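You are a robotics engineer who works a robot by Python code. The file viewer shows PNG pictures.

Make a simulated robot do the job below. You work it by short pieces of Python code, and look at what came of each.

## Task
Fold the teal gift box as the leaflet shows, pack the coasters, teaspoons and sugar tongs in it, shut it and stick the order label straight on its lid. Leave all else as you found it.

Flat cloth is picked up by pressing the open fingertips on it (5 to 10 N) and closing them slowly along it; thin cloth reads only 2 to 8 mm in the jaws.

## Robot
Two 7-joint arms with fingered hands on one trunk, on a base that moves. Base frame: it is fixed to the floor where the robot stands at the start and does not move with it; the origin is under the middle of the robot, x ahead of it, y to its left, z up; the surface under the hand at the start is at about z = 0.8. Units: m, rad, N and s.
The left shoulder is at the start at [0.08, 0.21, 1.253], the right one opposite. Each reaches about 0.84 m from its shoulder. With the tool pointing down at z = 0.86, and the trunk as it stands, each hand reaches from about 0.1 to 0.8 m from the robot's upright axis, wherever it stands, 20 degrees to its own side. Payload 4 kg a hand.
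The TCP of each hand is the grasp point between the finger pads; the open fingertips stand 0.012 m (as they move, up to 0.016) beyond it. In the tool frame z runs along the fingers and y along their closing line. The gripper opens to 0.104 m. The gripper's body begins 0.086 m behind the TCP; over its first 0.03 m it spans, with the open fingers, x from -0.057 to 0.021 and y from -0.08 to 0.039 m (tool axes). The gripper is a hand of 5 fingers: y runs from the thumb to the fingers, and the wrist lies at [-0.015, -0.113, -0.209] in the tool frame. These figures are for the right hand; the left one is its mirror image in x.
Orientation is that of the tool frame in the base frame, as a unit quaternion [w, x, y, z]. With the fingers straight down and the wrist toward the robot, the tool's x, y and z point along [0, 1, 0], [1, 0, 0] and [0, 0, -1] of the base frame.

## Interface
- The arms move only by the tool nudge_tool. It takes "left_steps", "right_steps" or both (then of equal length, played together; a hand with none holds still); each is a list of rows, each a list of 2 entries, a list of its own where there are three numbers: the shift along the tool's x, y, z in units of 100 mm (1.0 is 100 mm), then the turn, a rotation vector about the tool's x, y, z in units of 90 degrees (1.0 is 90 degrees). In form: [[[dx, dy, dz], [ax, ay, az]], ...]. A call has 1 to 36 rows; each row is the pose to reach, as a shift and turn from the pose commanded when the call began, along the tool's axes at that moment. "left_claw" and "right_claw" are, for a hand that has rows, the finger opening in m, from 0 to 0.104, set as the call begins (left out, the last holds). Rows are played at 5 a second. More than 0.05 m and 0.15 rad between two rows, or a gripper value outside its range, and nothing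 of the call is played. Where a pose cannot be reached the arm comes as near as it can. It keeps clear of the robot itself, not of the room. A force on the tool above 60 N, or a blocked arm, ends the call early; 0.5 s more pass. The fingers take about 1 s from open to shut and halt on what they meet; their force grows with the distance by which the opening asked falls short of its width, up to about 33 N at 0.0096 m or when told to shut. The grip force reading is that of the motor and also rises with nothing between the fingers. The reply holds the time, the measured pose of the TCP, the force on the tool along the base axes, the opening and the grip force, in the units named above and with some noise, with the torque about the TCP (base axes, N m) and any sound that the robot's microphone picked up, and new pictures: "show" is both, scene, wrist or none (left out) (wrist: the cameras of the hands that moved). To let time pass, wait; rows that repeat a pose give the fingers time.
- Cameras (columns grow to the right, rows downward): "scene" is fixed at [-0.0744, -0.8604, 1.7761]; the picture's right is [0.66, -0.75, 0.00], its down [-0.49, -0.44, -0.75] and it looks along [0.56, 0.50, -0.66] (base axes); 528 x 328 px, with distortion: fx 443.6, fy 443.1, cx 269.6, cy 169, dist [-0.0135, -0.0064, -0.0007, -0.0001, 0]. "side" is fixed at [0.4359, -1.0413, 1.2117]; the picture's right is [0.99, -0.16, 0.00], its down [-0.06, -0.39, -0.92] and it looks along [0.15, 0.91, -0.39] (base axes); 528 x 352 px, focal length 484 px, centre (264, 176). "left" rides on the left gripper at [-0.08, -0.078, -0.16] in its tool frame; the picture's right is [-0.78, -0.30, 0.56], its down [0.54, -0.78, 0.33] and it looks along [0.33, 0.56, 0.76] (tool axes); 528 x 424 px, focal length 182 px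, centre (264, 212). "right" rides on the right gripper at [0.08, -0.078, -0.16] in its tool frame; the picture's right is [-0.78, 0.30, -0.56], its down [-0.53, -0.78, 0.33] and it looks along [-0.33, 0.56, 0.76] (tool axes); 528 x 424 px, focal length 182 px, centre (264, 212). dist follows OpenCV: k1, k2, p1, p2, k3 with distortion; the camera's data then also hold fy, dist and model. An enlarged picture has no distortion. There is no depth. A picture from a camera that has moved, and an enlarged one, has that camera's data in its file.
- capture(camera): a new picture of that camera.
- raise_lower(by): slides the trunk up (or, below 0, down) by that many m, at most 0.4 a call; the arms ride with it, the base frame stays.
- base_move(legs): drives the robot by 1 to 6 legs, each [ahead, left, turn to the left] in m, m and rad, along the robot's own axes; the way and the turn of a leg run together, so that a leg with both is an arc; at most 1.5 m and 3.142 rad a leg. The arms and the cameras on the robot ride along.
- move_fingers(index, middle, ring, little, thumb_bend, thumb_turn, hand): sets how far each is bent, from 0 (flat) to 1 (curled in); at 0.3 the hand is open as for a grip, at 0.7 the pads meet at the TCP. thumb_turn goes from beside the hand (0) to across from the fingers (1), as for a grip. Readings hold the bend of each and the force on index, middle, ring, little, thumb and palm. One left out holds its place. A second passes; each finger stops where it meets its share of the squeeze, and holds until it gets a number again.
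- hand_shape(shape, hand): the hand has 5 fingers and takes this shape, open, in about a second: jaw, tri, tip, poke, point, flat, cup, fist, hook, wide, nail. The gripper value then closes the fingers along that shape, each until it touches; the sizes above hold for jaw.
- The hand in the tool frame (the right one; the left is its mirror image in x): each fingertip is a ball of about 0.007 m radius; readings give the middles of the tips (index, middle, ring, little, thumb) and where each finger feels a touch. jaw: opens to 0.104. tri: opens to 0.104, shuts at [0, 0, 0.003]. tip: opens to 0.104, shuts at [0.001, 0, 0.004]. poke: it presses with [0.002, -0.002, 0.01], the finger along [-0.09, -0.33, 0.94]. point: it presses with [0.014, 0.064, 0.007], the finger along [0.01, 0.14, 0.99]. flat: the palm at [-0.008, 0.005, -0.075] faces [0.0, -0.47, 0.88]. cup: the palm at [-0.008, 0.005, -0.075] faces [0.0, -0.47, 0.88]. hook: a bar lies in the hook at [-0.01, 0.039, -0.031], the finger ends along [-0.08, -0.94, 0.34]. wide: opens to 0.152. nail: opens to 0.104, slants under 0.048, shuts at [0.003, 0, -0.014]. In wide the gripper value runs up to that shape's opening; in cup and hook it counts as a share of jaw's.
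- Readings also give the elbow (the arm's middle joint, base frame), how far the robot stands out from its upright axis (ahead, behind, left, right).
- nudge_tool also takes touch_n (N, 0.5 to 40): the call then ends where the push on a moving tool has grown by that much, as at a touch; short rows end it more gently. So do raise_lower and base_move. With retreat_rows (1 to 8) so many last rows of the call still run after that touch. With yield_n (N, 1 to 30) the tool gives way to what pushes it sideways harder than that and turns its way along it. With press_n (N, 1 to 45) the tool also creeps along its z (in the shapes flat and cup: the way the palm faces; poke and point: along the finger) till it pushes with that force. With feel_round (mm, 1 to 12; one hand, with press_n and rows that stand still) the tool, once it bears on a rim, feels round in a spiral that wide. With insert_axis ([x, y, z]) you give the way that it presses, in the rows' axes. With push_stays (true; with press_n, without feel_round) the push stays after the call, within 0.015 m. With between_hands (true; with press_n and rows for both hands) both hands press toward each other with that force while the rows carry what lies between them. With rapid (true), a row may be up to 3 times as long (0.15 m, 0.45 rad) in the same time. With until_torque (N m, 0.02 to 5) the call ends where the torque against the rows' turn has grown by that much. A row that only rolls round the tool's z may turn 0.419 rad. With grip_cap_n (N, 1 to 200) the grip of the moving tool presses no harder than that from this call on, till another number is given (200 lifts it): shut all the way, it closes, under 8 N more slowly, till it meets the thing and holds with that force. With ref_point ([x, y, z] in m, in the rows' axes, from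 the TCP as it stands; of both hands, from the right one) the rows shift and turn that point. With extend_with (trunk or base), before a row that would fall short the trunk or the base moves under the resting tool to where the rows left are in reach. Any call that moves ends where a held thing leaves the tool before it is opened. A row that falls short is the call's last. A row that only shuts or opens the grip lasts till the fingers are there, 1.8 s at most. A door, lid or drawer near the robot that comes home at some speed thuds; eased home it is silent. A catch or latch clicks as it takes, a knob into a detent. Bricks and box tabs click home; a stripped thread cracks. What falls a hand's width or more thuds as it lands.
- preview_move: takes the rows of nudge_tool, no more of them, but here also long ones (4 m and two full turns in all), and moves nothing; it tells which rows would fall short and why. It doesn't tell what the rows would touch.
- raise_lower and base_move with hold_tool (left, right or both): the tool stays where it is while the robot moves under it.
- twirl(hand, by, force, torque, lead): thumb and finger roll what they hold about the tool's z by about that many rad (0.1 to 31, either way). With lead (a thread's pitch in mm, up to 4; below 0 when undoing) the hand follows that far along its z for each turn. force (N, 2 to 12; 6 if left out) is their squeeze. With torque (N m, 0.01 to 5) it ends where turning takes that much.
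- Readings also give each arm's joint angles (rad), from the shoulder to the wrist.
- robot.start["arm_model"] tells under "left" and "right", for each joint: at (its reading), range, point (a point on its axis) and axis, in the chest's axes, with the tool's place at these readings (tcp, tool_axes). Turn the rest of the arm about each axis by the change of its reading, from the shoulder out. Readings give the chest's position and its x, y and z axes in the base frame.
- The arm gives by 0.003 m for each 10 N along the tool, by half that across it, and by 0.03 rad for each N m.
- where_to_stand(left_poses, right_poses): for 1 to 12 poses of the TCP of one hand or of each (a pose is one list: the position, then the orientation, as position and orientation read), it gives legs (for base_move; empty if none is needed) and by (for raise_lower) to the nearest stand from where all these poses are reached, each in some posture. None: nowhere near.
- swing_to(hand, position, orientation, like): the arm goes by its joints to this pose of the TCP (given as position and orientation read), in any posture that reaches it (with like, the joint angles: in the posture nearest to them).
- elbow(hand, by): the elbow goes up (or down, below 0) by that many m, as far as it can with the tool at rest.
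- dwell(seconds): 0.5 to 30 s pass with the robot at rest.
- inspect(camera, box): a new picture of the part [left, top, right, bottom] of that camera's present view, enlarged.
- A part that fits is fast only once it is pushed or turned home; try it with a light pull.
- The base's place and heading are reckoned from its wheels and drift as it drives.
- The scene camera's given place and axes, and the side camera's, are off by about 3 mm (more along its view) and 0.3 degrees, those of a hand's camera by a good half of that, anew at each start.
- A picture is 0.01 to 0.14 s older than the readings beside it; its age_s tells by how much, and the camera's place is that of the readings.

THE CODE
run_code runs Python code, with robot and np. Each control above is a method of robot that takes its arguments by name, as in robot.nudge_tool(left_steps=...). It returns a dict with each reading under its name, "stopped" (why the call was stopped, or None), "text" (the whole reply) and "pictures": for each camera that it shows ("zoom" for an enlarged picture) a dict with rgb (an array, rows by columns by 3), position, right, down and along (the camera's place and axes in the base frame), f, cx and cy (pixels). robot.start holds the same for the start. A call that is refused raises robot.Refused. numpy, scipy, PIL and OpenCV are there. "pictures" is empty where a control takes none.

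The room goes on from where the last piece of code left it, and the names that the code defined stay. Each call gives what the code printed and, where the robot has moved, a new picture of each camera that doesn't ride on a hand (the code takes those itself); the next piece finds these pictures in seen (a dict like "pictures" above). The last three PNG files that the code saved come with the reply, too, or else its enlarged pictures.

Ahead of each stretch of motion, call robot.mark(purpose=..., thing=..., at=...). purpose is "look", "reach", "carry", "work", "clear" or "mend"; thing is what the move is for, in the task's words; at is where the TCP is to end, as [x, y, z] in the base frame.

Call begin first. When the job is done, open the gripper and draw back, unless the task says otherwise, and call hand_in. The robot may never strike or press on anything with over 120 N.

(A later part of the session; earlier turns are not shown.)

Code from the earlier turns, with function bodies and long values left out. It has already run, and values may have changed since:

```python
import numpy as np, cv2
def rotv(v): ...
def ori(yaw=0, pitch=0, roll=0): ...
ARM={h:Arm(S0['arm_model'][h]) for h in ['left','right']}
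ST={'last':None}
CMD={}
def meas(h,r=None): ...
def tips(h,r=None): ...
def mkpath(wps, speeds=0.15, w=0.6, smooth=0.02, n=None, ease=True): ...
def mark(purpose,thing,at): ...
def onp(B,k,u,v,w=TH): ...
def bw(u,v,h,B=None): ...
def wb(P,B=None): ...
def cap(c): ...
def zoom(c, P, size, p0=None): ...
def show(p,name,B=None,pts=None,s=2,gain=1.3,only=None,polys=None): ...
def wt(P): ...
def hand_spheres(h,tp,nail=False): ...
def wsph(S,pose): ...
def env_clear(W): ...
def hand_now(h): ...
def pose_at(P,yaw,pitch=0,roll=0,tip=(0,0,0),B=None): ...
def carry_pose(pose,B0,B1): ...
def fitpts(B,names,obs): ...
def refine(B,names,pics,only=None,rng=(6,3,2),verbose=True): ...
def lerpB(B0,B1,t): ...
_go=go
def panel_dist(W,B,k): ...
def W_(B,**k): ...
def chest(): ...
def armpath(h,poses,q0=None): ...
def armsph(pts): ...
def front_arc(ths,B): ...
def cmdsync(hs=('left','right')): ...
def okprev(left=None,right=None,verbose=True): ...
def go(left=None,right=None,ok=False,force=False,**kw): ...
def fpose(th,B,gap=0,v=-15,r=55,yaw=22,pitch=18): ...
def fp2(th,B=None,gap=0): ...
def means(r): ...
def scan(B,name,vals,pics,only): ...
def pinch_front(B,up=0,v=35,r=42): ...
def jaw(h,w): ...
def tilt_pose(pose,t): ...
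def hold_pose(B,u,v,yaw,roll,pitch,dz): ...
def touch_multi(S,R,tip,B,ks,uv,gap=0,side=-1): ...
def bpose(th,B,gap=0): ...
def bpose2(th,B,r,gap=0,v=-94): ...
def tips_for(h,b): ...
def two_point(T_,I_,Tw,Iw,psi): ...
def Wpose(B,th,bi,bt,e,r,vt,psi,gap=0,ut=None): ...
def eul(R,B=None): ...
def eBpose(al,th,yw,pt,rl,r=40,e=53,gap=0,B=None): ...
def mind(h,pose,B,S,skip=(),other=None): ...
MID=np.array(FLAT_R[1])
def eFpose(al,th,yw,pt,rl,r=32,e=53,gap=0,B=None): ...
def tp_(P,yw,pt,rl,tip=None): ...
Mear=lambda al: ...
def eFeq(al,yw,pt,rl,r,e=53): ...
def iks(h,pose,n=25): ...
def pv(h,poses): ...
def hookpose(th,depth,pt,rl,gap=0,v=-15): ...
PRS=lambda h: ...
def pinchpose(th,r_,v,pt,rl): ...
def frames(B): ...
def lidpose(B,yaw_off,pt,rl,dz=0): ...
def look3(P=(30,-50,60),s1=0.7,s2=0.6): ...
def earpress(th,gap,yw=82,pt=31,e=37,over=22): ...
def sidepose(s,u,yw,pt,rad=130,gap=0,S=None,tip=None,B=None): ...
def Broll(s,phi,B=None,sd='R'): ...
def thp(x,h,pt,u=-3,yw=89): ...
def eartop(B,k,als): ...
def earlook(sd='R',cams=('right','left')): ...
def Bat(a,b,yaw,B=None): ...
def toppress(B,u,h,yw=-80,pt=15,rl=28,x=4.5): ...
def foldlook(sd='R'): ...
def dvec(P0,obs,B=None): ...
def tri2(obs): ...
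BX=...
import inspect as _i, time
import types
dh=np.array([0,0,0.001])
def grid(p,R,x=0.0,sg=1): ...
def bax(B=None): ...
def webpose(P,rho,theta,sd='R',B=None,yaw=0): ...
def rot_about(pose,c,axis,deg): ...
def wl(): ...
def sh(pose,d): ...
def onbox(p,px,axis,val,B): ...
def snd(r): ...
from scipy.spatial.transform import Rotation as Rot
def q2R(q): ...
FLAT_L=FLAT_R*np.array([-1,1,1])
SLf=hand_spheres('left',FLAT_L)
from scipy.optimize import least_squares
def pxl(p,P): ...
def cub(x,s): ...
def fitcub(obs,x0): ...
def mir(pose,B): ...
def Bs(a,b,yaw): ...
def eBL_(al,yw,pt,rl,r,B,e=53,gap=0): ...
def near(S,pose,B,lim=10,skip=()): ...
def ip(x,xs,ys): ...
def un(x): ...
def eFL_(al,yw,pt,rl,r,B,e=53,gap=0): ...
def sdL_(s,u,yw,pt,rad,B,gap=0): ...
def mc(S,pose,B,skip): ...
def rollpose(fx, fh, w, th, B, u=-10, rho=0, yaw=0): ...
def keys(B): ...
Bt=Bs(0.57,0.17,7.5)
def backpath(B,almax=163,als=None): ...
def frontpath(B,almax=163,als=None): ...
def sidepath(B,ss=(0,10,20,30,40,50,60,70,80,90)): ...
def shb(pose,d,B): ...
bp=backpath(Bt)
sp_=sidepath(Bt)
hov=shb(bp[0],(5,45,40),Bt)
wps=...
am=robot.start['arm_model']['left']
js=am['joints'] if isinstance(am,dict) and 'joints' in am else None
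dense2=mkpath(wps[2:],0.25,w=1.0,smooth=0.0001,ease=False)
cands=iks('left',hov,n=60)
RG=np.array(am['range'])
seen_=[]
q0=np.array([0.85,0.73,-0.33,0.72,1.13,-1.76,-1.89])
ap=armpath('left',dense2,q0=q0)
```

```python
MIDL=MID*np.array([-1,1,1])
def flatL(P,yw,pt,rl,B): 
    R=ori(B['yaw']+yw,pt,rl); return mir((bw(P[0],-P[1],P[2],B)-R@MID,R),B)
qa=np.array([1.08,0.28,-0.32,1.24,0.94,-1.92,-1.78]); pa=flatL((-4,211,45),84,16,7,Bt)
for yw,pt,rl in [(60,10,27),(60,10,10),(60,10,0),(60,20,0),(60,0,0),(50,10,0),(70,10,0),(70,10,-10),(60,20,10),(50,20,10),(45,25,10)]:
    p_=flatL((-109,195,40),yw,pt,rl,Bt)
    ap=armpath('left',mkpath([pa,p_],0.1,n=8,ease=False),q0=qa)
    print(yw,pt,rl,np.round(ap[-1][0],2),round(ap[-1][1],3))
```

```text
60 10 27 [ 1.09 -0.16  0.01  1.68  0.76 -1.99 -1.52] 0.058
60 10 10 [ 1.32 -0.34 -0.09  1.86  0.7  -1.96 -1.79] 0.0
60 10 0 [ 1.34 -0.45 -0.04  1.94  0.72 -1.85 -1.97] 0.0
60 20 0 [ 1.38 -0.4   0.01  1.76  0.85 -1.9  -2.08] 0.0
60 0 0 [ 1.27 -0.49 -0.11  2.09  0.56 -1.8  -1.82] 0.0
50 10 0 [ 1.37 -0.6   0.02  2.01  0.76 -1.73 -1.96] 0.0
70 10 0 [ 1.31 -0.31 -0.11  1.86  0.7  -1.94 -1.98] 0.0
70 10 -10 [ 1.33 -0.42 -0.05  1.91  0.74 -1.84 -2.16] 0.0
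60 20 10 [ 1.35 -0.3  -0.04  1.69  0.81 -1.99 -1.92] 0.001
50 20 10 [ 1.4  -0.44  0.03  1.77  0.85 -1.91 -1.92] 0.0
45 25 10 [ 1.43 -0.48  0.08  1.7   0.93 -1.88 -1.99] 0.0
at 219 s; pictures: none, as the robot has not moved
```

```python
def frontpath(B,almax=163,als=None):
    als=als if als is not None else list(np.arange(-5,almax-5,12))+[almax]
    return [eFL_(al,ip(al,[0,90,165],[52,66,76]),ip(al,[0,165],[10,-12]),ip(al,[0,60,120,165],[2,6,12,10]),ip(al,[0,90,165],[40,36,46]),B,e=ip(al,[0,100,165],[54,56,59])) for al in als]
fp=frontpath(Bt)
for al,p_ in zip(list(np.arange(-5,158,12))+[163],fp): print(al,np.round(wb(p_[0]+FLAT_L@p_[1].T,Bt)).tolist(),near(SLf,p_,W_(Bt,eBL=85,eFL=al),12))
wps=[hov,bp[0],bp[6],bp[-1],flatL((30,150,48),90,12,0,Bt),flatL((0,215,48),75,12,0,Bt),flatL((-80,222,48),55,10,0,Bt),shb(fp[0],(-5,10,0),Bt),fp[0],fp[6],fp[-1],flatL((-60,160,48),62,5,5,Bt),flatL((-125,225,25),46,20,0,Bt),shb(sp_[0],(-55,10,0),Bt),sp_[0],sp_[4],sp_[-1],rollpose(42,84,0.046,33,Bt),webpose((-40,120,70),45,10,'L',Bt)]
dense2=mkpath(wps,0.25,w=1.0,smooth=0.0001,ease=False)
for q0 in ([0.85,0.73,-0.33,0.72,1.13,-1.76,-1.89],[0.95,0.77,-0.62,0.72,1.35,-1.69,-1.87]):
    ap=armpath('left',dense2,q0=np.array(q0)); Q=np.array([a[0] for a in ap])
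    print(np.round(Q[:,5],2), max(a[1] for a in ap)); print(np.round(Q.min(0),2),np.round(Q.max(0),2))
```

```text
-5 [[-134.0, 168.0, 41.0], [-109.0, 172.0, 39.0], [-97.0, 193.0, 42.0], [-93.0, 224.0, 50.0], [-181.0, 183.0, 61.0]] eFL:0(ring)
7 [[-119.0, 173.0, 42.0], [-93.0, 176.0, 40.0], [-81.0, 197.0, 43.0], [-76.0, 228.0, 50.0], [-165.0, 189.0, 63.0]] eFL:0(ring)
19 [[-102.0, 174.0, 43.0], [-77.0, 176.0, 41.0], [-64.0, 196.0, 43.0], [-58.0, 227.0, 51.0], [-147.0, 191.0, 66.0]] eFL:0(ring)
31 [[-87.0, 170.0, 44.0], [-61.0, 172.0, 41.0], [-47.0, 191.0, 44.0], [-40.0, 222.0, 52.0], [-131.0, 189.0, 68.0]] eFL:0(ring)
43 [[-76.0, 165.0, 45.0], [-50.0, 166.0, 41.0], [-36.0, 185.0, 44.0], [-27.0, 215.0, 52.0], [-118.0, 185.0, 70.0]] eFL:0(middle)
55 [[-66.0, 159.0, 45.0], [-41.0, 158.0, 41.0], [-26.0, 177.0, 44.0], [-16.0, 207.0, 52.0], [-108.0, 179.0, 73.0]] eFL:0(middle)
67 [[-59.0, 150.0, 46.0], [-34.0, 149.0, 41.0], [-18.0, 167.0, 43.0], [-7.0, 197.0, 52.0], [-99.0, 172.0, 75.0]] eFL:0(middle)
79 [[-53.0, 140.0, 47.0], [-29.0, 139.0, 41.0], [-12.0, 156.0, 43.0], [0.0, 185.0, 52.0], [-92.0, 163.0, 77.0]] eFL:0(middle)
91 [[-50.0, 130.0, 47.0], [-26.0, 127.0, 41.0], [-8.0, 144.0, 42.0], [5.0, 173.0, 52.0], [-87.0, 152.0, 79.0]] eFL:0(middle)
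103 [[-49.0, 121.0, 50.0], [-25.0, 118.0, 42.0], [-7.0, 134.0, 44.0], [7.0, 162.0, 53.0], [-84.0, 144.0, 83.0]] eFL:0(index) eBL:10(ring)
115 [[-48.0, 113.0, 52.0], [-24.0, 110.0, 44.0], [-6.0, 126.0, 45.0], [9.0, 153.0, 55.0], [-81.0, 137.0, 87.0]] eFL:0(index) eBL:7(ring)
127 [[-48.0, 105.0, 54.0], [-25.0, 101.0, 46.0], [-6.0, 116.0, 47.0], [10.0, 143.0, 57.0], [-81.0, 128.0, 90.0]] eFL:0(index) eBL:8(little) front:11(thumb)
139 [[-50.0, 96.0, 56.0], [-27.0, 91.0, 47.0], [-8.0, 106.0, 49.0], [9.0, 132.0, 60.0], [-82.0, 119.0, 92.0]] eBL:-3(little) eFL:0(index) front:11(thumb)
151 [[-55.0, 86.0, 57.0], [-31.0, 82.0, 48.0], [-11.0, 96.0, 51.0], [6.0, 121.0, 62.0], [-85.0, 109.0, 94.0]] eBL:-1(little) eFL:0(index)
163 [[-61.0, 77.0, 58.0], [-38.0, 72.0, 50.0], [-18.0, 85.0, 52.0], [1.0, 110.0, 64.0], [-91.0, 100.0, 96.0]] eFL:0(index) eBL:11(little)
[-1.65 -1.67 -1.65 -1.5  -1.62 -1.77 -1.82 -1.84 -1.84 -1.81 -1.71 -1.73 -1.77 -1.81 -1.81 -1.8  -1.8  -1.84 -1.87 -1.83 -1.71 -1.83 -1.94 -1.92 -1.89 -1.81 -1.68 -1.56 -1.46 -1.32 -1.16 -0.95] 1.5683461500853655e-06
[ 0.78 -0.62 -0.81  0.68  0.48 -1.94 -2.3 ] [ 1.54  0.68  0.16  2.01  1.28 -0.95 -1.05]
[-1.58 -1.58 -1.57 -1.45 -1.56 -1.69 -1.77 -1.85 -1.92 -1.92 -1.86 -1.83 -1.85 -1.88 -1.87 -1.87 -1.88 -1.93 -1.95 -1.89 -1.77 -1.87 -1.96 -1.91 -1.84 -1.75 -1.63 -1.52 -1.45 -1.36 -1.23 -1.05] 4.711893303430977e-06
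[ 0.88 -0.65 -1.4   0.68  0.33 -1.96 -2.35] [ 1.84  0.71 -0.    2.01  1.35 -1.05 -1.22]
at 219 s; pictures: none, as the robot has not moved
```

```python
def frontpath(B,almax=163,als=None):
    als=als if als is not None else list(np.arange(-5,almax-5,12))+[almax]
    return [eFL_(al,ip(al,[0,90,165],[52,66,76]),ip(al,[0,165],[10,-12]),ip(al,[0,60,120,165],[2,6,12,10]),ip(al,[0,90,165],[32,35,46]),B,e=ip(al,[0,100,165],[54,56,59])) for al in als]
print(type(ARM['left']), [k for k in dir(ARM['left']) if not k.startswith('__')] if not isinstance(ARM['left'],dict) else ARM['left'].keys())
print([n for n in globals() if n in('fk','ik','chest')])
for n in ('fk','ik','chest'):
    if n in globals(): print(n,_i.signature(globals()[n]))
```

```text
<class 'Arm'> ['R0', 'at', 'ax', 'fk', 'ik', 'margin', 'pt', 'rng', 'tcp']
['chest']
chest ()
at 219 s; pictures: none, as the robot has not moved
```

```python
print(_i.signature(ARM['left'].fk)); o=ARM['left'].fk(np.array(ST['last']['left_joint angles'])); print([np.shape(x) for x in o]); print([np.shape(x) for x in chest()])
def fkw(h,q):
    c_,Rc_=chest(); o=ARM[h].fk(np.array(q)); return (c_+Rc_@o[0],Rc_@o[1]), c_+np.array(o[2])@Rc_.T
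print(fkw('left',ST['last']['left_joint angles'])[0][0], meas('left')[0])
Bt=Bs(0.57,0.17,7.5); bp=backpath(Bt); hov=shb(bp[0],(5,45,40),Bt)
L0=meas('left'); 
Lup=shb(L0,(0,110,40),BX); Lup=(Lup[0],ori(BX['yaw']-50,8,0))
qs=armpath('left',mkpath([L0,Lup],0.1,n=8))[-1][0]; print(np.round(qs,2))
qe=armpath('left',[hov],q0=np.array([0.85,0.73,-0.33,0.72,1.13,-1.76,-1.89]))[-1][0]; print(np.round(qe,2))
SLj=hand_spheres('left',jaw('left',0.09))
for t in np.linspace(0,1,9):
    p_,pts=fkw('left',qs+(qe-qs)*t); print(np.round(wb(p_[0],Bt)),np.round(eul(p_[1],Bt)),'elb',np.round(wt(pts[3]),2),near(SLf,p_,Bt,60),'|',near(SLj,p_,Bt,60))
```

```text
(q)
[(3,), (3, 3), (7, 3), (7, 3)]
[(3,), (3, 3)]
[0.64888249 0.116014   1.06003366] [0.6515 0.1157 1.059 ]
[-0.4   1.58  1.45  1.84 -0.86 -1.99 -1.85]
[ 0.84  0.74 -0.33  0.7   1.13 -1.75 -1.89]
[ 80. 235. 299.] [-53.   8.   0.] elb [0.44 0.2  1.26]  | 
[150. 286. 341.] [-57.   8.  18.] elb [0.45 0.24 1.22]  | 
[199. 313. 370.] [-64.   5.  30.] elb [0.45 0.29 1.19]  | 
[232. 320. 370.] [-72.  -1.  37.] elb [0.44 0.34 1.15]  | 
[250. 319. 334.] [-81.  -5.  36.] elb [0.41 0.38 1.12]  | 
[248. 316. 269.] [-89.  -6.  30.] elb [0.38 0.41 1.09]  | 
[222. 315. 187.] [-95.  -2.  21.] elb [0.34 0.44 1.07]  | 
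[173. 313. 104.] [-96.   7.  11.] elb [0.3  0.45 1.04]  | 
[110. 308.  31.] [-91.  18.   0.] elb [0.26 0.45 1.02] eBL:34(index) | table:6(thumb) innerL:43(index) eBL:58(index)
at 219 s; pictures: none, as the robot has not moved
```

```python
mR=meas('right'); cR=CMD['right']
dr=Rot.from_matrix(cR[1]@mR[1].T).as_rotvec(); dz=cR[0][2]-mR[0][2]
def loaded(pose,f): return (pose[0]+np.array([0,0,dz*f]), rotv(dr*f)@pose[1])
rel=(mR[0]+np.array([0,0,0.0008]),mR[1])
def sm(t): return t*t*(3-2*t)
Rrows=[loaded(rel,0.65),loaded(rel,0.3),loaded(rel,0.1)]
n=10
for i in range(1,n+1): Rrows.append(loaded(carry_pose(rel,BX,lerpB(BX,Bt,sm(i/n))),0.08))
RH=carry_pose(rel,BX,Bt)
Rrows+=[loaded(RH,0.25),loaded(RH,0.5),loaded(RH,0.6)]
L0=CMD['left']; Lm=meas('left')
Lup=shb(Lm,(0,60,48),BX)
Lrows=[Lm,Lm]+list(mkpath([Lm,shb(Lm,(0,10,30),BX),Lup],0.1,n=len(Rrows)-2))
print(len(Lrows),len(Rrows))
SRj=hand_spheres('right',np.array(ST['last']['right_fingertips']))
print({k:v for k,v in env_clear(wsph(SRj,RH)).items() if v[0]<60})
mark('carry','teal gift box',RH[0])
r=go(left=Lrows,right=Rrows,left_claw=0.08)
ps,pd,pr,pl=look3((0,-20,40),0.7,0.6)
B2=refine(Bt,['x','y','yaw','front','back','lid'],[zoom('scene',bw(0,40,60,Bt),0.7),zoom('side',bw(0,0,100,Bt),0.6),pl],only=['base','front','back','lid','dustR','dustL','sideR','sideL','innerL','eFL','eBL'],rng=(14,8,5,3,2))
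print(wt(B2['org'])); show(zoom('scene',bw(0,40,60,Bt),0.7),'a.png',B2); show(pl,'b.png',B2)
```

```text
16 16
{'table': (np.float64(11.015821325821358), 'index'), 'spoons': (np.float64(47.6659533801517), 'thumb')}
left rows 16 err mm [-0.3  0.3  0.7] deg [-0.2 -0.1 -0.1]
right rows 16 err mm [ 2.3  1.7 11.9] deg [ 0.1  0.8 -0.4]
t 223.3 stopped None
  left p [0.6464 0.1758 1.1077] F [0.0, 0.2, 0.0] w 0.0821 ff [0.0, 0.0, 0.0, 0.0, 0.0, 0.0] q [-0.56  1.1   1.04  2.05 -0.38 -2.01 -1.14]
  right p [ 0.6413 -0.1329  0.8238] F [0.1, -0.1, 22.8] w 0.009 ff [20.9, 5.2, 1.5, 0.0, 28.7, 13.6] q [-0.5   0.22  0.64  1.4   0.82 -1.24 -2.39]
  > left joints allow a turn about the tool's z of: [1.745, -4.014]
  > right joints allow a turn about the tool's z of: [1.222, -3.84]
refine {'x': 605.4, 'y': -9.0, 'yaw': 3.7, 'front': 75.8, 'back': 106.8, 'lid': -35.7} n 206 med 0.31
[0.57744438 0.18201344 0.7996    ]
at 223 s; pictures: scene, side, a.png, b.png
```

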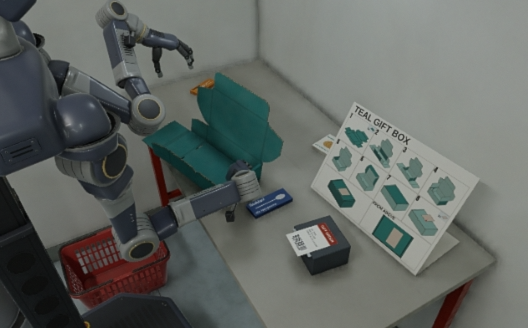

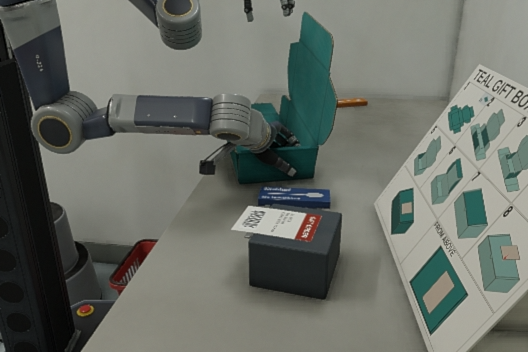

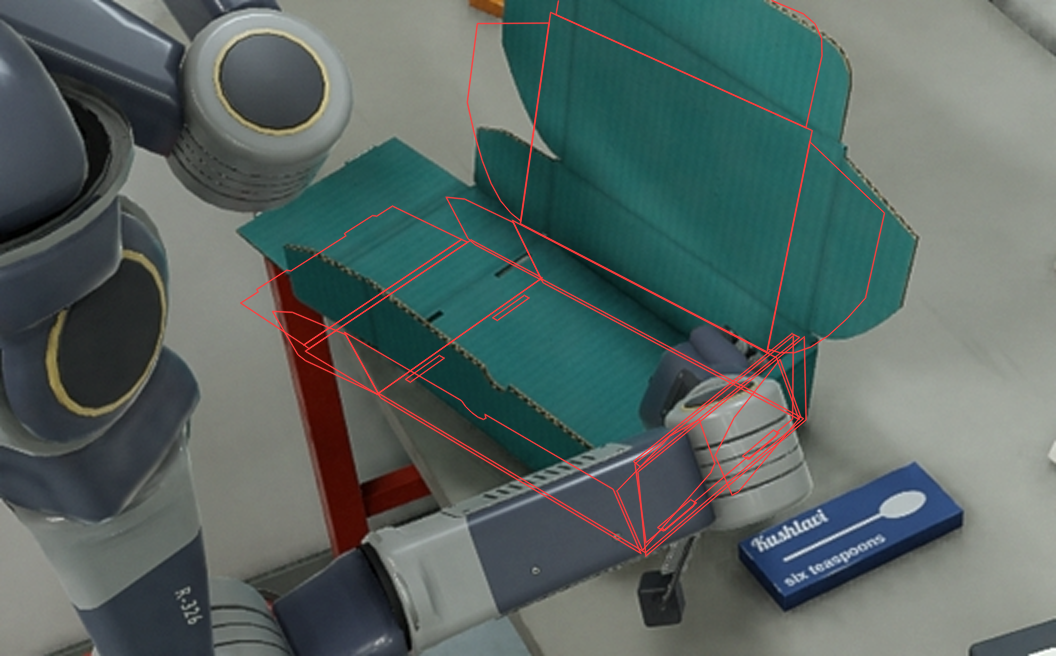

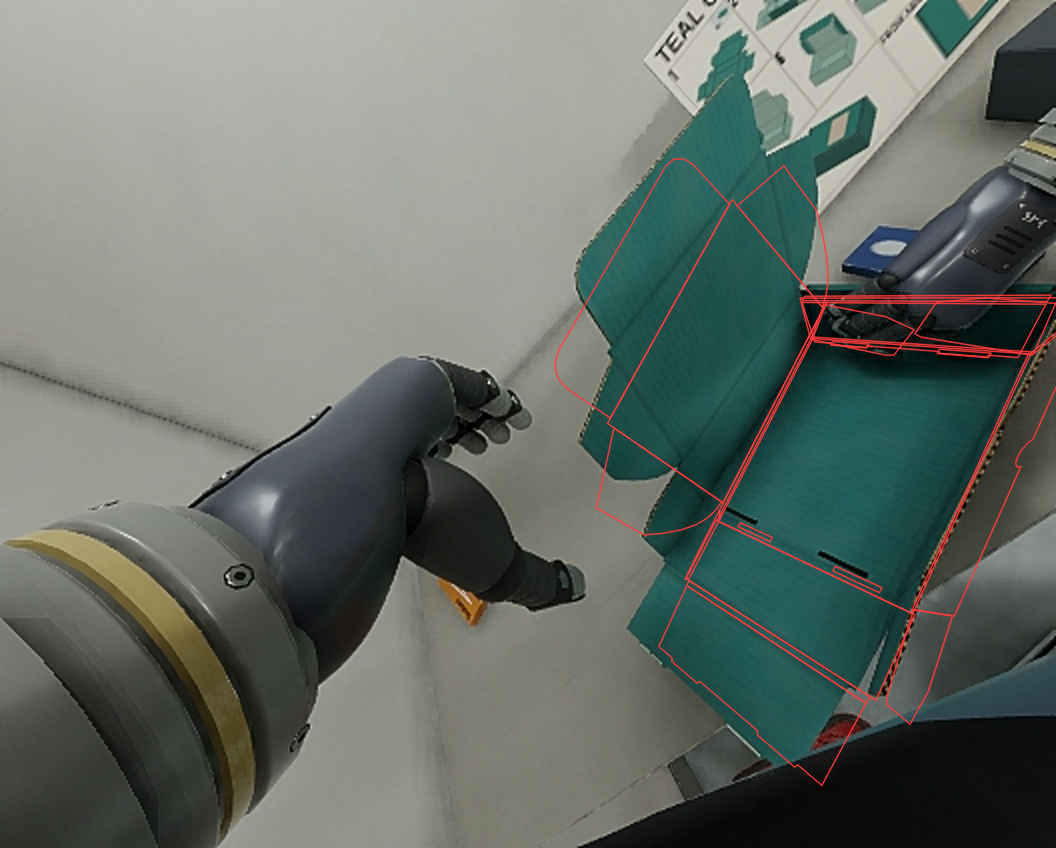

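```python
zs=zoom('scene',bw(0,60,80,Bt),0.7); zd=zoom('side',bw(0,0,130,Bt),0.6); zr=cap('right')
show(zs,'a.png',None); show(zd,'b.png',None); show(zr,'c.png',None)
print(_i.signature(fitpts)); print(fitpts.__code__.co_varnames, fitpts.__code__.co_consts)
```

```text
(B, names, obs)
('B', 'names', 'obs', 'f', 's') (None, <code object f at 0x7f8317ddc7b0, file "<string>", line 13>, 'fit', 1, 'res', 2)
at 223 s; pictures: a.png, b.png, c.png
```

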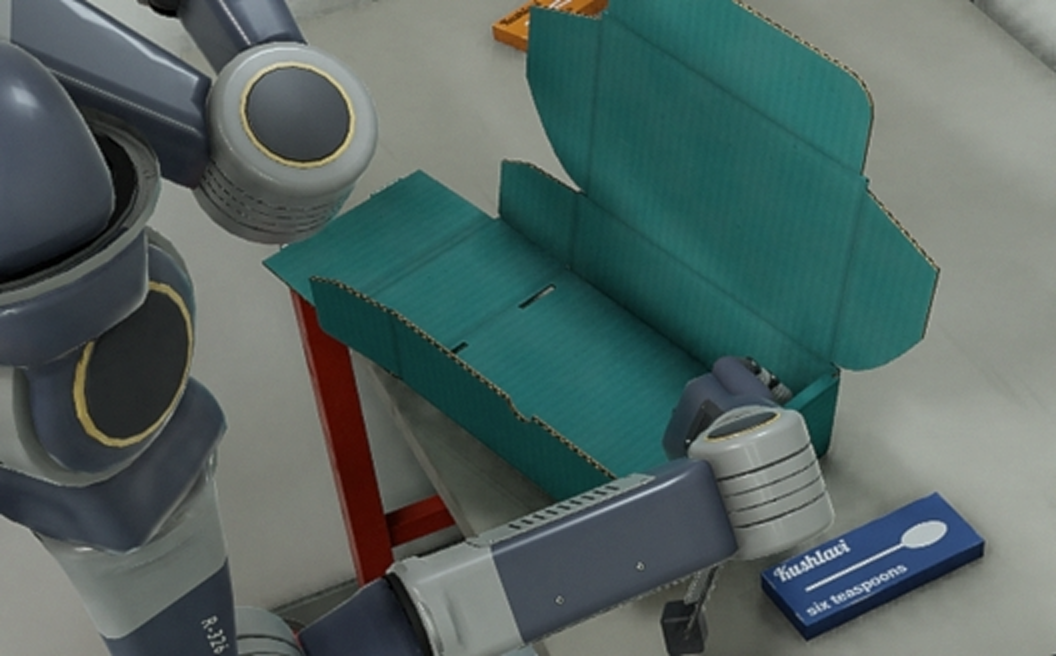

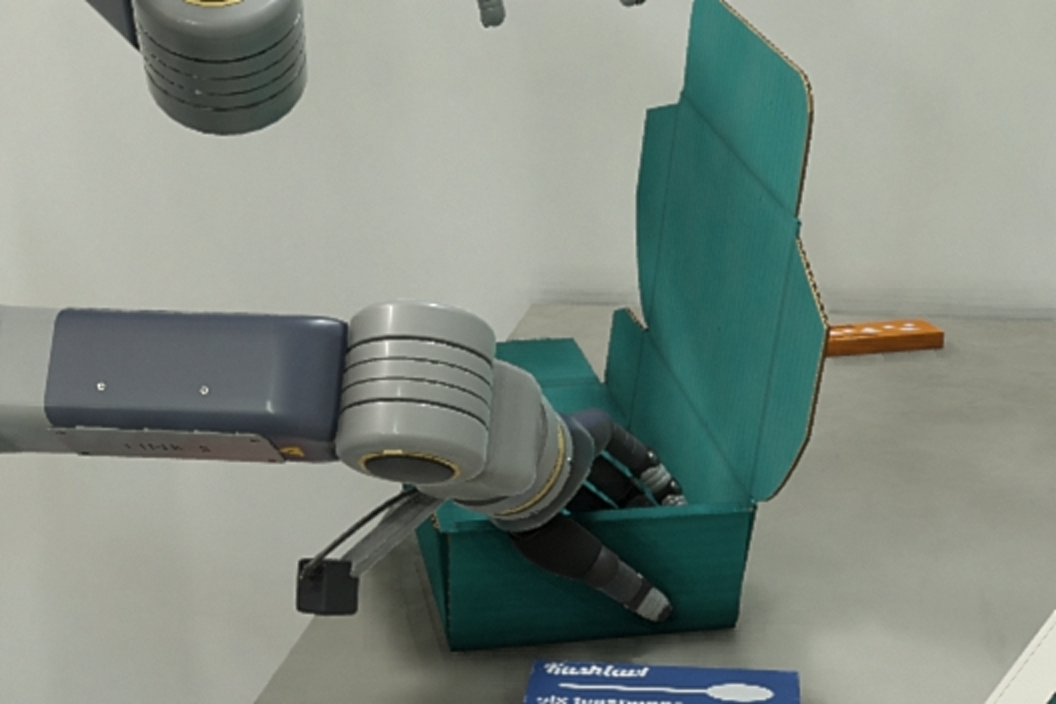

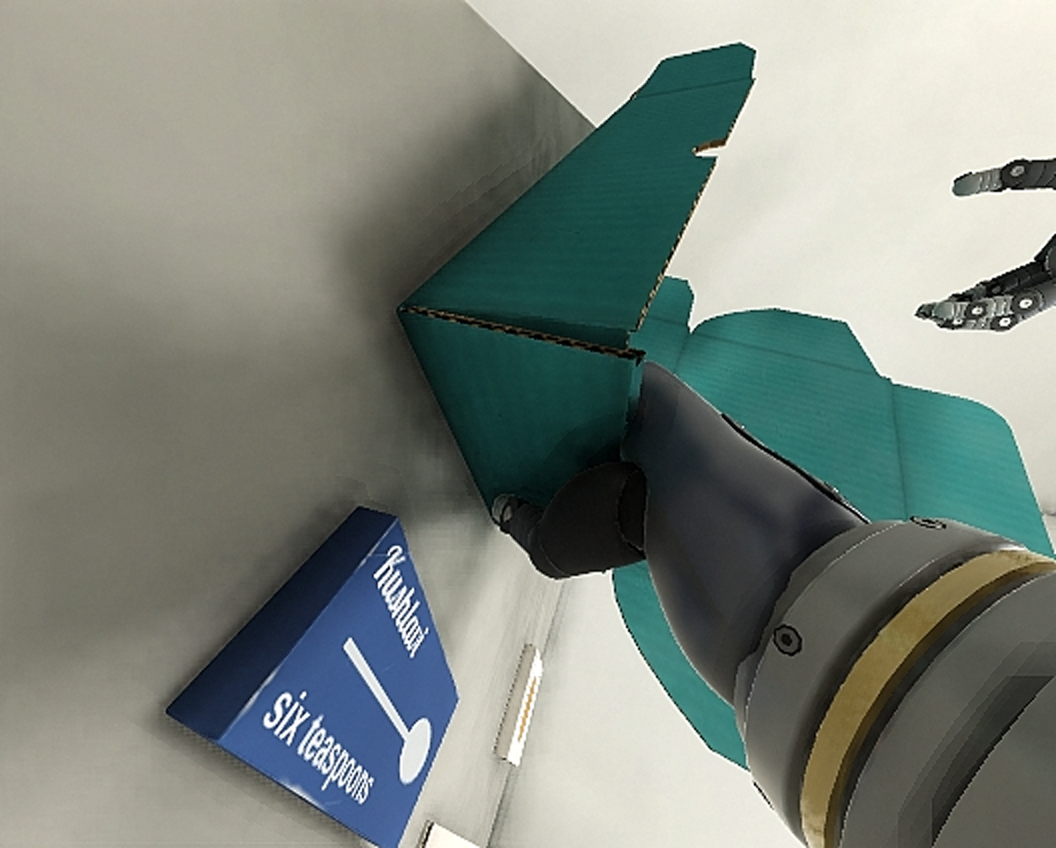

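```python
def fitp(B,names,obs):
    def mk(x):
        b=dict(B); b['org']=B['org'].copy()
        for n,v in zip(names,x):
            if n=='x': b['org'][0]=v/1000
            elif n=='y': b['org'][1]=v/1000
            else: b[n]=v
        return b
    x0=[B['org'][0]*1000 if n=='x' else B['org'][1]*1000 if n=='y' else B.get(n,0) for n in names]
    f=lambda x: np.concatenate([pxl(p,onp(mk(x),k,*uv))[0]-np.array(px) for p,k,uv,px in obs])
    o=least_squares(f,x0); print({n:round(v,1) for n,v in zip(names,o.x)},np.round(o.fun)); return mk(o.x)
obs=[(zs,'innerL',(73.5,274),(419,170)),(zs,'innerL',(-73.5,274),(262,262)),(zs,'dustR',(277,-176),(939,268)),(zs,'eBL',(134.5,194.5),(503,161)),(zs,'base',(79.3,123),(569,268)),(zd,'base',(-79.3,-124,0),(451,650)),(zd,'base',(79.3,-124,0),(737,625)),(zd,'dustR',(277,-176),(828,326))]
B2=fitp(W_(Bt,bank=8),['x','y','yaw','bank','lid'],obs)
B2=refine(B2,['x','y','yaw','bank','front','back','lid'],[zs,zd,zr,cap('left')],only=['base','front','back','lid','tuck','dustR','dustL','sideR','sideL','innerL','eFL','eBL'],rng=(8,5,3,2))
print(wt(B2['org'])); show(zs,'a.png',B2); show(zr,'b.png',B2)
print(np.round(wb(tips('right'),B2)).tolist(), ST['last']['right_moment'])
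```

```text
{'x': np.float64(608.5), 'y': np.float64(-5.9), 'yaw': np.float64(2.1), 'bank': np.float64(8.5), 'lid': np.float64(0.7)} [ 1. -0.  0.  0. -3.  0. -1. -0. -1. -1.  1.  1. -1.  2.  1.  2.]
refine {'x': 607.0, 'y': -7.7, 'yaw': 2.3, 'bank': 8.8, 'front': 87.6, 'back': 83.7, 'lid': 3.6} n 958 med 0.33
[0.57851747 0.1838144  0.7996    ]
[[26.0, -116.0, 16.0], [38.0, -117.0, 31.0], [47.0, -119.0, 44.0], [49.0, -114.0, 64.0], [29.0, -134.0, 22.0]] [-0.07, 1.02, -0.18]
at 223 s; pictures: a.png, b.png
```

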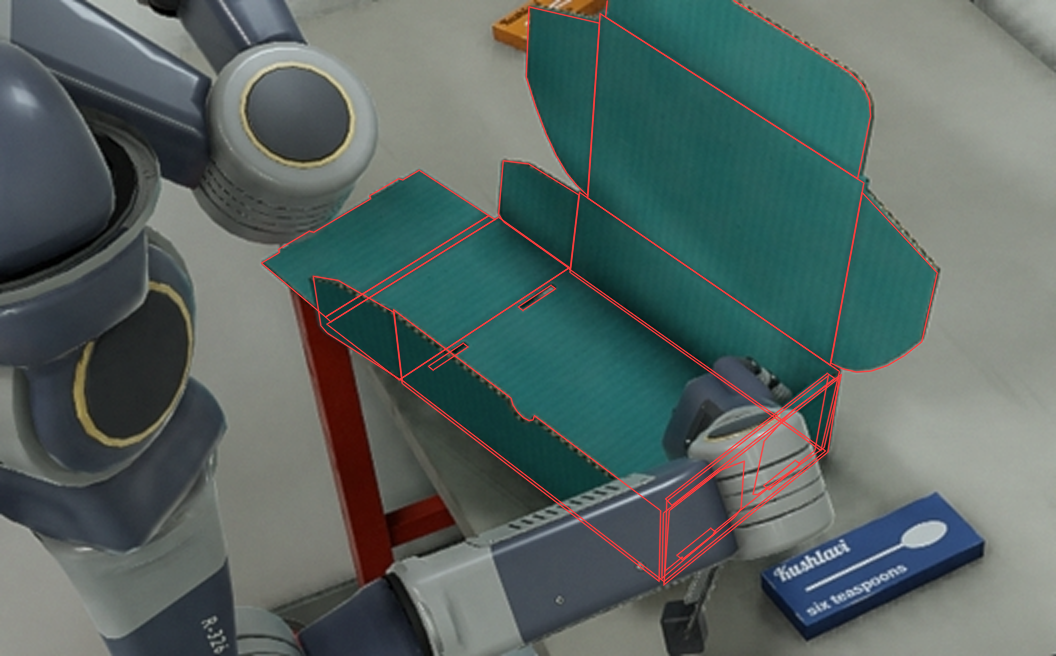

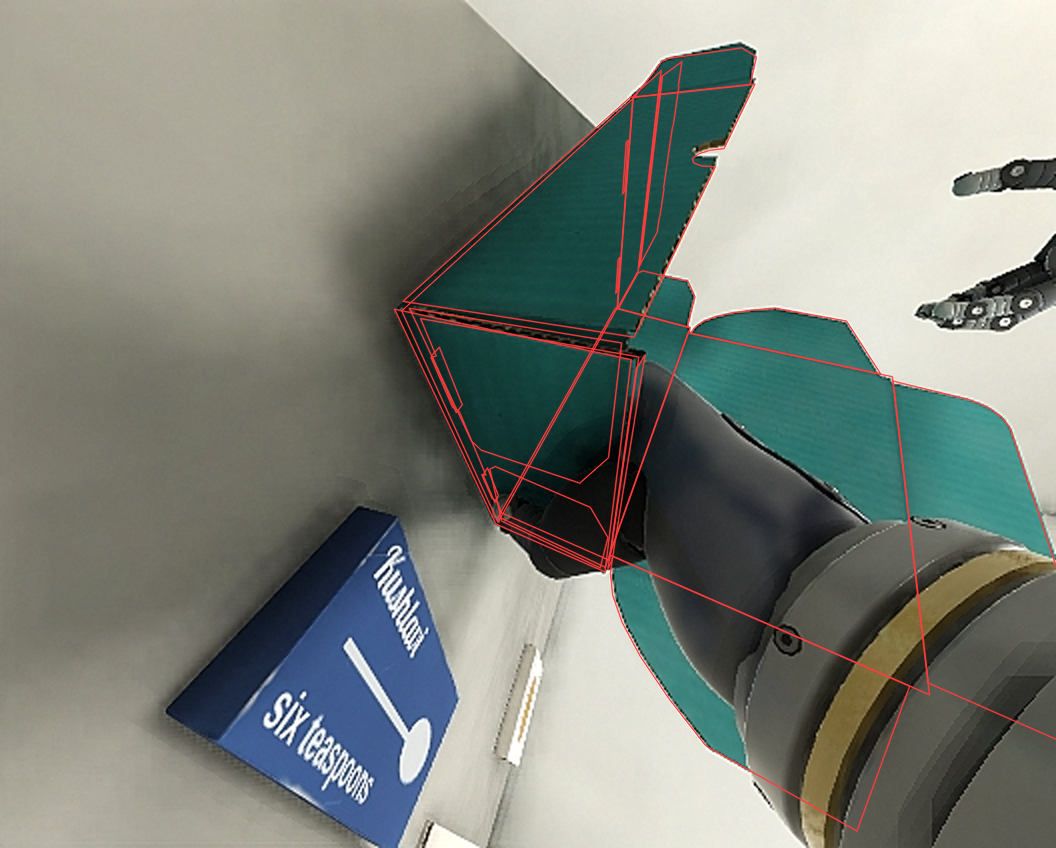

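```python
Bn=W_(B2,bank=0,front=87,back=84.5,lid=3)
Q0=np.array([0.85,0.73,-0.33,0.72,1.13,-1.76,-1.89])
def seqcheck(B,su=-50):
    bp=backpath(B); fp=frontpath(B); sp_=sidepath(B); hov=shb(bp[0],(5,30,40),B)
    wps=[hov,bp[0],bp[6],bp[-1],flatL((30,150,48),90,12,0,B),flatL((0,215,48),75,12,0,B),flatL((-80,222,48),55,10,0,B),shb(fp[0],(-5,10,0),B),fp[0],fp[6],fp[-1],flatL((-60,160,48),62,5,5,B),flatL((-125,225,25),46,20,0,B),shb(sp_[0],(-55,10,0),B),sp_[0],sp_[4],sp_[-1],rollpose(42,84,0.046,33,B),webpose((-40,120,70),45,10,'L',B)]
    ap=armpath('left',mkpath(wps,0.25,w=1.0,smooth=0.0001,ease=False),q0=Q0); Q=np.array([a[0] for a in ap])
    print('err',round(max(a[1] for a in ap),3),np.round(Q.min(0),2),np.round(Q.max(0),2),'| lift start:',near(SLf,sp_[0],B,25))
seqcheck(Bn)
for a,b,yw in [(0.565,0.18,5),(0.565,0.18,2.5),(0.57,0.18,7)]: print(a,b,yw); seqcheck(W_(Bat(a,b,yw,Bn)))
# base hold
for w in (0.09,0.104):
  for (u,v,yw,pt,rl) in [(0,-15,0,0,0),(0,-15,10,0,-8),(0,-20,20,0,-8),(0,-25,30,0,-5)]:
    S=hand_spheres('right',jaw('right',w)); p_=pose_at((u,v,13),yw,pt,rl,B=Bn)
    W=wsph(S,p_); Wb=wb(W[:,:3],Bn)
    print(w,(u,v,yw,pt,rl),np.round(wb(p_[0]+jaw('right',w)@p_[1].T,Bn)).tolist(),'vmax',np.round((Wb[:,1]+W[:,3]*1000)[Wb[:,2]<140].max()),np.round((Wb[:,1]+W[:,3]*1000).max()),near(S,p_,Bn,20))
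```

```text
err 0.0 [ 0.64 -0.41 -0.75  0.24  0.61 -1.89 -2.25] [ 1.61  0.92 -0.03  1.9   1.37 -1.04 -1.06] | lift start: innerL:0(middle) table:11(ring)
0.565 0.18 5
err 0.0 [ 0.74 -0.51 -0.78  0.56  0.52 -1.95 -2.28] [ 1.59  0.74  0.1   1.95  1.31 -1.03 -1.08] | lift start: innerL:0(middle)
0.565 0.18 2.5
err 0.0 [ 0.69 -0.45 -0.76  0.42  0.56 -1.94 -2.29] [ 1.61  0.83  0.03  1.91  1.34 -1.07 -1.09] | lift start: innerL:0(middle)
0.57 0.18 7
err 0.0 [ 0.76 -0.57 -0.79  0.63  0.5  -1.95 -2.29] [ 1.57  0.7   0.14  1.97  1.29 -0.99 -1.05] | lift start: innerL:0(middle)
0.09 (0, -15, 0, 0, 0) [[52.0, -9.0, 9.0], [52.0, -26.0, 9.0], [52.0, -42.0, 13.0], [54.0, -58.0, 26.0], [-52.0, -15.0, 10.0]] vmax 8.0 91.0 base:-0(index) table:2(index) back:11(middle) front:19(thumb)
0.09 (0, -15, 10, 0, -8) [[50.0, -1.0, 8.0], [53.0, -17.0, 11.0], [56.0, -32.0, 17.0], [60.0, -46.0, 32.0], [-51.0, -24.0, 10.0]] vmax 22.0 98.0 base:-1(index) table:1(index) back:11(middle) lid:18(ring)
0.09 (0, -20, 20, 0, -8) [[47.0, 3.0, 8.0], [53.0, -13.0, 11.0], [58.0, -27.0, 17.0], [65.0, -40.0, 32.0], [-49.0, -38.0, 10.0]] vmax 20.0 73.0 base:-1(index) table:1(index) back:9(little) lid:17(ring)
0.09 (0, -25, 30, 0, -5) [[42.0, 6.0, 8.0], [51.0, -9.0, 10.0], [58.0, -22.0, 15.0], [68.0, -34.0, 30.0], [-45.0, -51.0, 10.0]] vmax 20.0 39.0 base:-1(index) table:1(index) back:6(little) lid:14(little)
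0.104 (0, -15, 0, 0, 0) [[59.0, -9.0, 9.0], [59.0, -26.0, 9.0], [59.0, -42.0, 13.0], [61.0, -58.0, 26.0], [-59.0, -15.0, 10.0]] vmax 8.0 91.0 base:-0(index) table:2(index) back:10(middle) front:12(thumb)
0.104 (0, -15, 10, 0, -8) [[57.0, 1.0, 8.0], [60.0, -16.0, 11.0], [63.0, -31.0, 17.0], [67.0, -45.0, 32.0], [-58.0, -26.0, 10.0]] vmax 22.0 98.0 base:-1(index) table:1(index) back:7(little) front:13(thumb) lid:17(ring)
0.104 (0, -20, 20, 0, -8) [[54.0, 5.0, 8.0], [59.0, -11.0, 11.0], [65.0, -25.0, 17.0], [71.0, -37.0, 32.0], [-55.0, -41.0, 10.0]] vmax 20.0 73.0 base:-1(index) table:1(index) back:3(little) lid:16(ring) front:16(thumb)
0.104 (0, -25, 30, 0, -5) [[48.0, 9.0, 8.0], [57.0, -5.0, 10.0], [65.0, -19.0, 15.0], [74.0, -31.0, 30.0], [-51.0, -55.0, 10.0]] vmax 20.0 39.0 base:-1(index) back:0(little) table:1(index) lid:16(little)
at 223 s; pictures: none, as the robot has not moved
```

```python
U,V,H=bax(Bn); mR=meas('right'); cR=CMD['right']
Bg=W_(Bat(0.566,0.18,5.5,Bn))
lev=rot_about((mR[0]+dh*0.3,mR[1]),bw(0,-123,0,Bn),U,-6)
end=carry_pose(lev,Bn,Bg)
rows=mkpath([cR,end],0.03,n=6)+[end]
mark('mend','teal gift box',end[0])
r=go(right=rows)
def fitnow(B,names=('x','y','yaw','bank','front','back','lid'),only=('base','front','back','lid','tuck','dustR','dustL','sideR','sideL','innerL','eFL','eBL'),rng=(10,6,4,2),cams=('left','right'),sh=True):
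    zs=zoom('scene',bw(0,40,80,B),0.7); zd=zoom('side',bw(0,0,130,B),0.6); pics=[zs,zd]+[cap(c) for c in cams]
    B2=refine(B,list(names),pics,only=list(only),rng=rng); print(np.round(wt(B2['org']),4))
    if sh: show(zs,'a.png',B2); show(pics[2],'b.png',B2)
    return B2
B2=fitnow(W_(Bg,bank=0.5))
```

```text
Traceback (most recent call last):
  File "code189", line 7, in <module>
    r=go(right=rows)
TypeError: 'list' object is not callable
at 223 s; pictures: none, as the robot has not moved
```

```python
import dis
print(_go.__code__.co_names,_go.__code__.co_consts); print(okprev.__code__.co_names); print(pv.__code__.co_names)
used={}
def gl(code):
    s={i.argval for i in dis.get_instructions(code) if i.opname in('LOAD_GLOBAL',)}
    for c in code.co_consts:
        if isinstance(c,types.CodeType): s|=gl(c)
    return s
for k,f in list(globals().items()):
    if isinstance(f,types.FunctionType) and f.__globals__ is globals():
        for g in gl(f.__code__): used.setdefault(g,[]).append(k)
print({g:(type(globals()[g]).__name__,v[:4]) for g,v in used.items() if g in globals() and not callable(globals()[g]) and not isinstance(globals()[g],types.ModuleType)})
dis.dis(_go)
```

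```text
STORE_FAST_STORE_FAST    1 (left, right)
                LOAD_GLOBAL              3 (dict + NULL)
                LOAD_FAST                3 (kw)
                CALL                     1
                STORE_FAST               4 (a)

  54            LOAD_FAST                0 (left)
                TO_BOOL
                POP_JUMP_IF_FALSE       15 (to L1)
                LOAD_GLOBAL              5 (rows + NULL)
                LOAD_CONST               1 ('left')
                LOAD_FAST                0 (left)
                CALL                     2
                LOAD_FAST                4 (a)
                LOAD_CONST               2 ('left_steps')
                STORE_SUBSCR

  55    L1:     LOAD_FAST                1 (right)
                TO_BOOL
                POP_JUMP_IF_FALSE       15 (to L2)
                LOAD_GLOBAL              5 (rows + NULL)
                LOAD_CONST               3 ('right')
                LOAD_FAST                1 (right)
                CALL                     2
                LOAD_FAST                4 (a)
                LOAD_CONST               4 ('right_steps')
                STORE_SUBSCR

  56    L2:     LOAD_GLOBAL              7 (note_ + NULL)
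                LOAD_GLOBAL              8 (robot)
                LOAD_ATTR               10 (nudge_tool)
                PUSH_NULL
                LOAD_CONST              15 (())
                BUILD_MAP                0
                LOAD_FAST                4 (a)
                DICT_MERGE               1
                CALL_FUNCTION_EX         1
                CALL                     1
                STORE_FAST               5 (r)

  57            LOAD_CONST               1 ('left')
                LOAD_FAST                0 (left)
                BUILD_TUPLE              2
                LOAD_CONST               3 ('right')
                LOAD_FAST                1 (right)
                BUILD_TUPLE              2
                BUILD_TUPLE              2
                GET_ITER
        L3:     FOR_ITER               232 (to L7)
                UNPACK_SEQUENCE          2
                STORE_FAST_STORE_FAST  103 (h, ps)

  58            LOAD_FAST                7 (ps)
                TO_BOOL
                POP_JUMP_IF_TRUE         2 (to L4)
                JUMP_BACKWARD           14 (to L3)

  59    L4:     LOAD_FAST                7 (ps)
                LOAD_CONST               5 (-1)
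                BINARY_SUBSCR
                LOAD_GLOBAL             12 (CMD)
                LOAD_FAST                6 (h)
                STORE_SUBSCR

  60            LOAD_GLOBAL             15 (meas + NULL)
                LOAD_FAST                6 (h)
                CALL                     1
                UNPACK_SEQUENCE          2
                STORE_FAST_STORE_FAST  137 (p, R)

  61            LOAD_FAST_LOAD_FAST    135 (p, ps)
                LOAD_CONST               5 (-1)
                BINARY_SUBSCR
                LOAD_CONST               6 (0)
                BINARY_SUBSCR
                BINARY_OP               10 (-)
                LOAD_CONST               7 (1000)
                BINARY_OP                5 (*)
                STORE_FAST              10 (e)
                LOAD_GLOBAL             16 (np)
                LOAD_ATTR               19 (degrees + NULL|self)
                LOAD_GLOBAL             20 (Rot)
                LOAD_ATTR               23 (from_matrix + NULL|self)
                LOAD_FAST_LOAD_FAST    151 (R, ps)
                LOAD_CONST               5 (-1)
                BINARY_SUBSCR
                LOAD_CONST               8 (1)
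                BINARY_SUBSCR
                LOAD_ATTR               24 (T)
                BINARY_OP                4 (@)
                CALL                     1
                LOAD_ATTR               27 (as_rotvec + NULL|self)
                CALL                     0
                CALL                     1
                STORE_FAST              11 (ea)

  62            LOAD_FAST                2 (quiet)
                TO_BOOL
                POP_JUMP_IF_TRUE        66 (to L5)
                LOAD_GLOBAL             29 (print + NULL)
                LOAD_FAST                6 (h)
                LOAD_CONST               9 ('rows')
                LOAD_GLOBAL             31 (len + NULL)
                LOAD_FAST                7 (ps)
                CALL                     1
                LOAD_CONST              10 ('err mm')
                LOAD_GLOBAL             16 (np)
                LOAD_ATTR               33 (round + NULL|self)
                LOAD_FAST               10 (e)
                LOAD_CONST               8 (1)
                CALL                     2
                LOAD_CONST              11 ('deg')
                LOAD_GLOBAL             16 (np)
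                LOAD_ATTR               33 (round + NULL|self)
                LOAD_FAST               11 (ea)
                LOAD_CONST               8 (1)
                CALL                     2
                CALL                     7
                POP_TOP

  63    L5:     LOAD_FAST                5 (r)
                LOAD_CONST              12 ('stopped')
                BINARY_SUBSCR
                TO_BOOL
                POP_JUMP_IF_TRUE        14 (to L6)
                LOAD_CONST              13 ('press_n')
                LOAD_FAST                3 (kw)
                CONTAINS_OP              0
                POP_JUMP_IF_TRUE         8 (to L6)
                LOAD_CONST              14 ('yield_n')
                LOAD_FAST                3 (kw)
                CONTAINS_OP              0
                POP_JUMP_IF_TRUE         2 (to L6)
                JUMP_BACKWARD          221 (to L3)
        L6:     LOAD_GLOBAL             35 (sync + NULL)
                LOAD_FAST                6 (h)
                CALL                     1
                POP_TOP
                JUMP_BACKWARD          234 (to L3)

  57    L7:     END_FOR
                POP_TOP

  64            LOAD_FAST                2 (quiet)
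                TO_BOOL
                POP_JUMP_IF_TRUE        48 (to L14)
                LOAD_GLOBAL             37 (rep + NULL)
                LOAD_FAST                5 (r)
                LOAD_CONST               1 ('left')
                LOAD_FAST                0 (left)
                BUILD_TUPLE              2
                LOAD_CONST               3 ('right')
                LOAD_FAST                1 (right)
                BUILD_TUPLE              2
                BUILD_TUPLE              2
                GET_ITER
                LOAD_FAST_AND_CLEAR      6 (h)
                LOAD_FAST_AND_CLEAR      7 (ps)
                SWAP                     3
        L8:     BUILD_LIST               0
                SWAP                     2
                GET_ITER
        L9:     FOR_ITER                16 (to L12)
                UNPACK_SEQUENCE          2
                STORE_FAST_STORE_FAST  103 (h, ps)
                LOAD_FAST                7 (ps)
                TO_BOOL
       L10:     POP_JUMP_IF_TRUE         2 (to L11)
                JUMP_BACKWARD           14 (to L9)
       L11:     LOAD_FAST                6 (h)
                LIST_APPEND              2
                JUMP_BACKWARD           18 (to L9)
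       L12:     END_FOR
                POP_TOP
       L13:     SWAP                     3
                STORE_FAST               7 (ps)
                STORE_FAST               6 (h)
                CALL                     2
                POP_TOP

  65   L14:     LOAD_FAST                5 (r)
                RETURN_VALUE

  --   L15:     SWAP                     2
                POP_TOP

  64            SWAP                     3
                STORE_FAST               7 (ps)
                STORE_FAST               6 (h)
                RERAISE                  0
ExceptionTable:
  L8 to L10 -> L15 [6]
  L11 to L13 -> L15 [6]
at 223 s; pictures: none, as the robot has not moved
```

```python
ROWS1=rows if isinstance(rows,list) else ROWS1
def rows(h,poses):
    p0,R0=CMD[h]
    return [[(R0.T@(p-p0)*10).tolist(),(Rot.from_matrix(R0.T@R).as_rotvec()/(np.pi/2)).tolist()] for p,R in poses]
print({g:(type(globals()[g]).__name__,v[:3]) for g,v in used.items() if g in globals() and not callable(globals()[g]) and not isinstance(globals()[g],types.ModuleType)})
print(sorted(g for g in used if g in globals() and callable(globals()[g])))
print(np.round(np.array(rows('right',ROWS1)).reshape(-1,6),3)); print(pv('right',ROWS1))
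print(np.round(CMD['right'][0],4),np.round(meas('right')[0],4),np.round(ROWS1[-1][0],4))
```

```text
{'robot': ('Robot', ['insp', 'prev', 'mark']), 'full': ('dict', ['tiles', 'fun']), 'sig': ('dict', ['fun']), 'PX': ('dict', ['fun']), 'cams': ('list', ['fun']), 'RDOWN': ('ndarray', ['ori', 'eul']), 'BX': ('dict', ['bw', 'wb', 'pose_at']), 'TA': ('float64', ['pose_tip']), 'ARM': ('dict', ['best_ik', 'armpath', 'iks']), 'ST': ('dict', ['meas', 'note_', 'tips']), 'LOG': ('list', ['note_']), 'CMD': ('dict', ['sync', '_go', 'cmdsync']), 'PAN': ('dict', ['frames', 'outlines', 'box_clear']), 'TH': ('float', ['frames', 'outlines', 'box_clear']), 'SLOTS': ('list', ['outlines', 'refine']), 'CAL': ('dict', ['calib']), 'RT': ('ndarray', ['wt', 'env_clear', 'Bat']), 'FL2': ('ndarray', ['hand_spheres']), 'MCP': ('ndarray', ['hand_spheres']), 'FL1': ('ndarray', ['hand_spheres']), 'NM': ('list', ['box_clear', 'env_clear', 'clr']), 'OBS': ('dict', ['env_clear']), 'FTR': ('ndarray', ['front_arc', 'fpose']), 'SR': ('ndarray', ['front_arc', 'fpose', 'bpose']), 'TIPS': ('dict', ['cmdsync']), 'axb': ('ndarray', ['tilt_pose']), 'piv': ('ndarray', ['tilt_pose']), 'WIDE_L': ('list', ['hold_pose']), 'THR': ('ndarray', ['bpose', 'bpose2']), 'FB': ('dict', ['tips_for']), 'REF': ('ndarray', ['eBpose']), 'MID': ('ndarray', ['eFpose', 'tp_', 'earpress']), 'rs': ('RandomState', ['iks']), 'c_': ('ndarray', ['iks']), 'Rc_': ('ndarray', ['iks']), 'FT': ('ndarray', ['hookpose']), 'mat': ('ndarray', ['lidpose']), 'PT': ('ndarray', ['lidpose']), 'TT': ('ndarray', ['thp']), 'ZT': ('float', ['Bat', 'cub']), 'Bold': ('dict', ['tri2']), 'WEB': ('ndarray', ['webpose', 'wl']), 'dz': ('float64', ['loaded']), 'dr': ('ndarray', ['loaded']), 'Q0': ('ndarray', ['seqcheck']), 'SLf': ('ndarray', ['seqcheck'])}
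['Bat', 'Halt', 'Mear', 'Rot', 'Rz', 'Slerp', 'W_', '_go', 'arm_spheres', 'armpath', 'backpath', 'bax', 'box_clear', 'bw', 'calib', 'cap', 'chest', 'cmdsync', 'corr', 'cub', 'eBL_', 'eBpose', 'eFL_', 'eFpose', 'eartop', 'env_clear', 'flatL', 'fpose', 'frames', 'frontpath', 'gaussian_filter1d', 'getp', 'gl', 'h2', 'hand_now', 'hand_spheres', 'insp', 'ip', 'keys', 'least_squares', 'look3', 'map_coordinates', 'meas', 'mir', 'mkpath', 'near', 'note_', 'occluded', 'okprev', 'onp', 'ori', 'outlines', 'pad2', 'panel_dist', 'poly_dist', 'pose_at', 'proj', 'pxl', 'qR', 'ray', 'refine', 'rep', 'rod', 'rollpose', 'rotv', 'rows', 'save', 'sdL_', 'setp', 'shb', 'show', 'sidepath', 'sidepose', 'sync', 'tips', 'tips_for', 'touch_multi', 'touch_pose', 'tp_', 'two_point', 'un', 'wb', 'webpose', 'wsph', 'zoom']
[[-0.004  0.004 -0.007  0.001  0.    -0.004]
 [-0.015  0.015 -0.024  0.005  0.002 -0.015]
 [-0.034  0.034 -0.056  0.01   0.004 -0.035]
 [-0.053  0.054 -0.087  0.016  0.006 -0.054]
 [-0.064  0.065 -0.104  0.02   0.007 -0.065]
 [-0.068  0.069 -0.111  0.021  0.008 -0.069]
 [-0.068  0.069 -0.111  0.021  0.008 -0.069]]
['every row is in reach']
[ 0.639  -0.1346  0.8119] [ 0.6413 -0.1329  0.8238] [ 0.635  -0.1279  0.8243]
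at 223 s; pictures: scene, side
```

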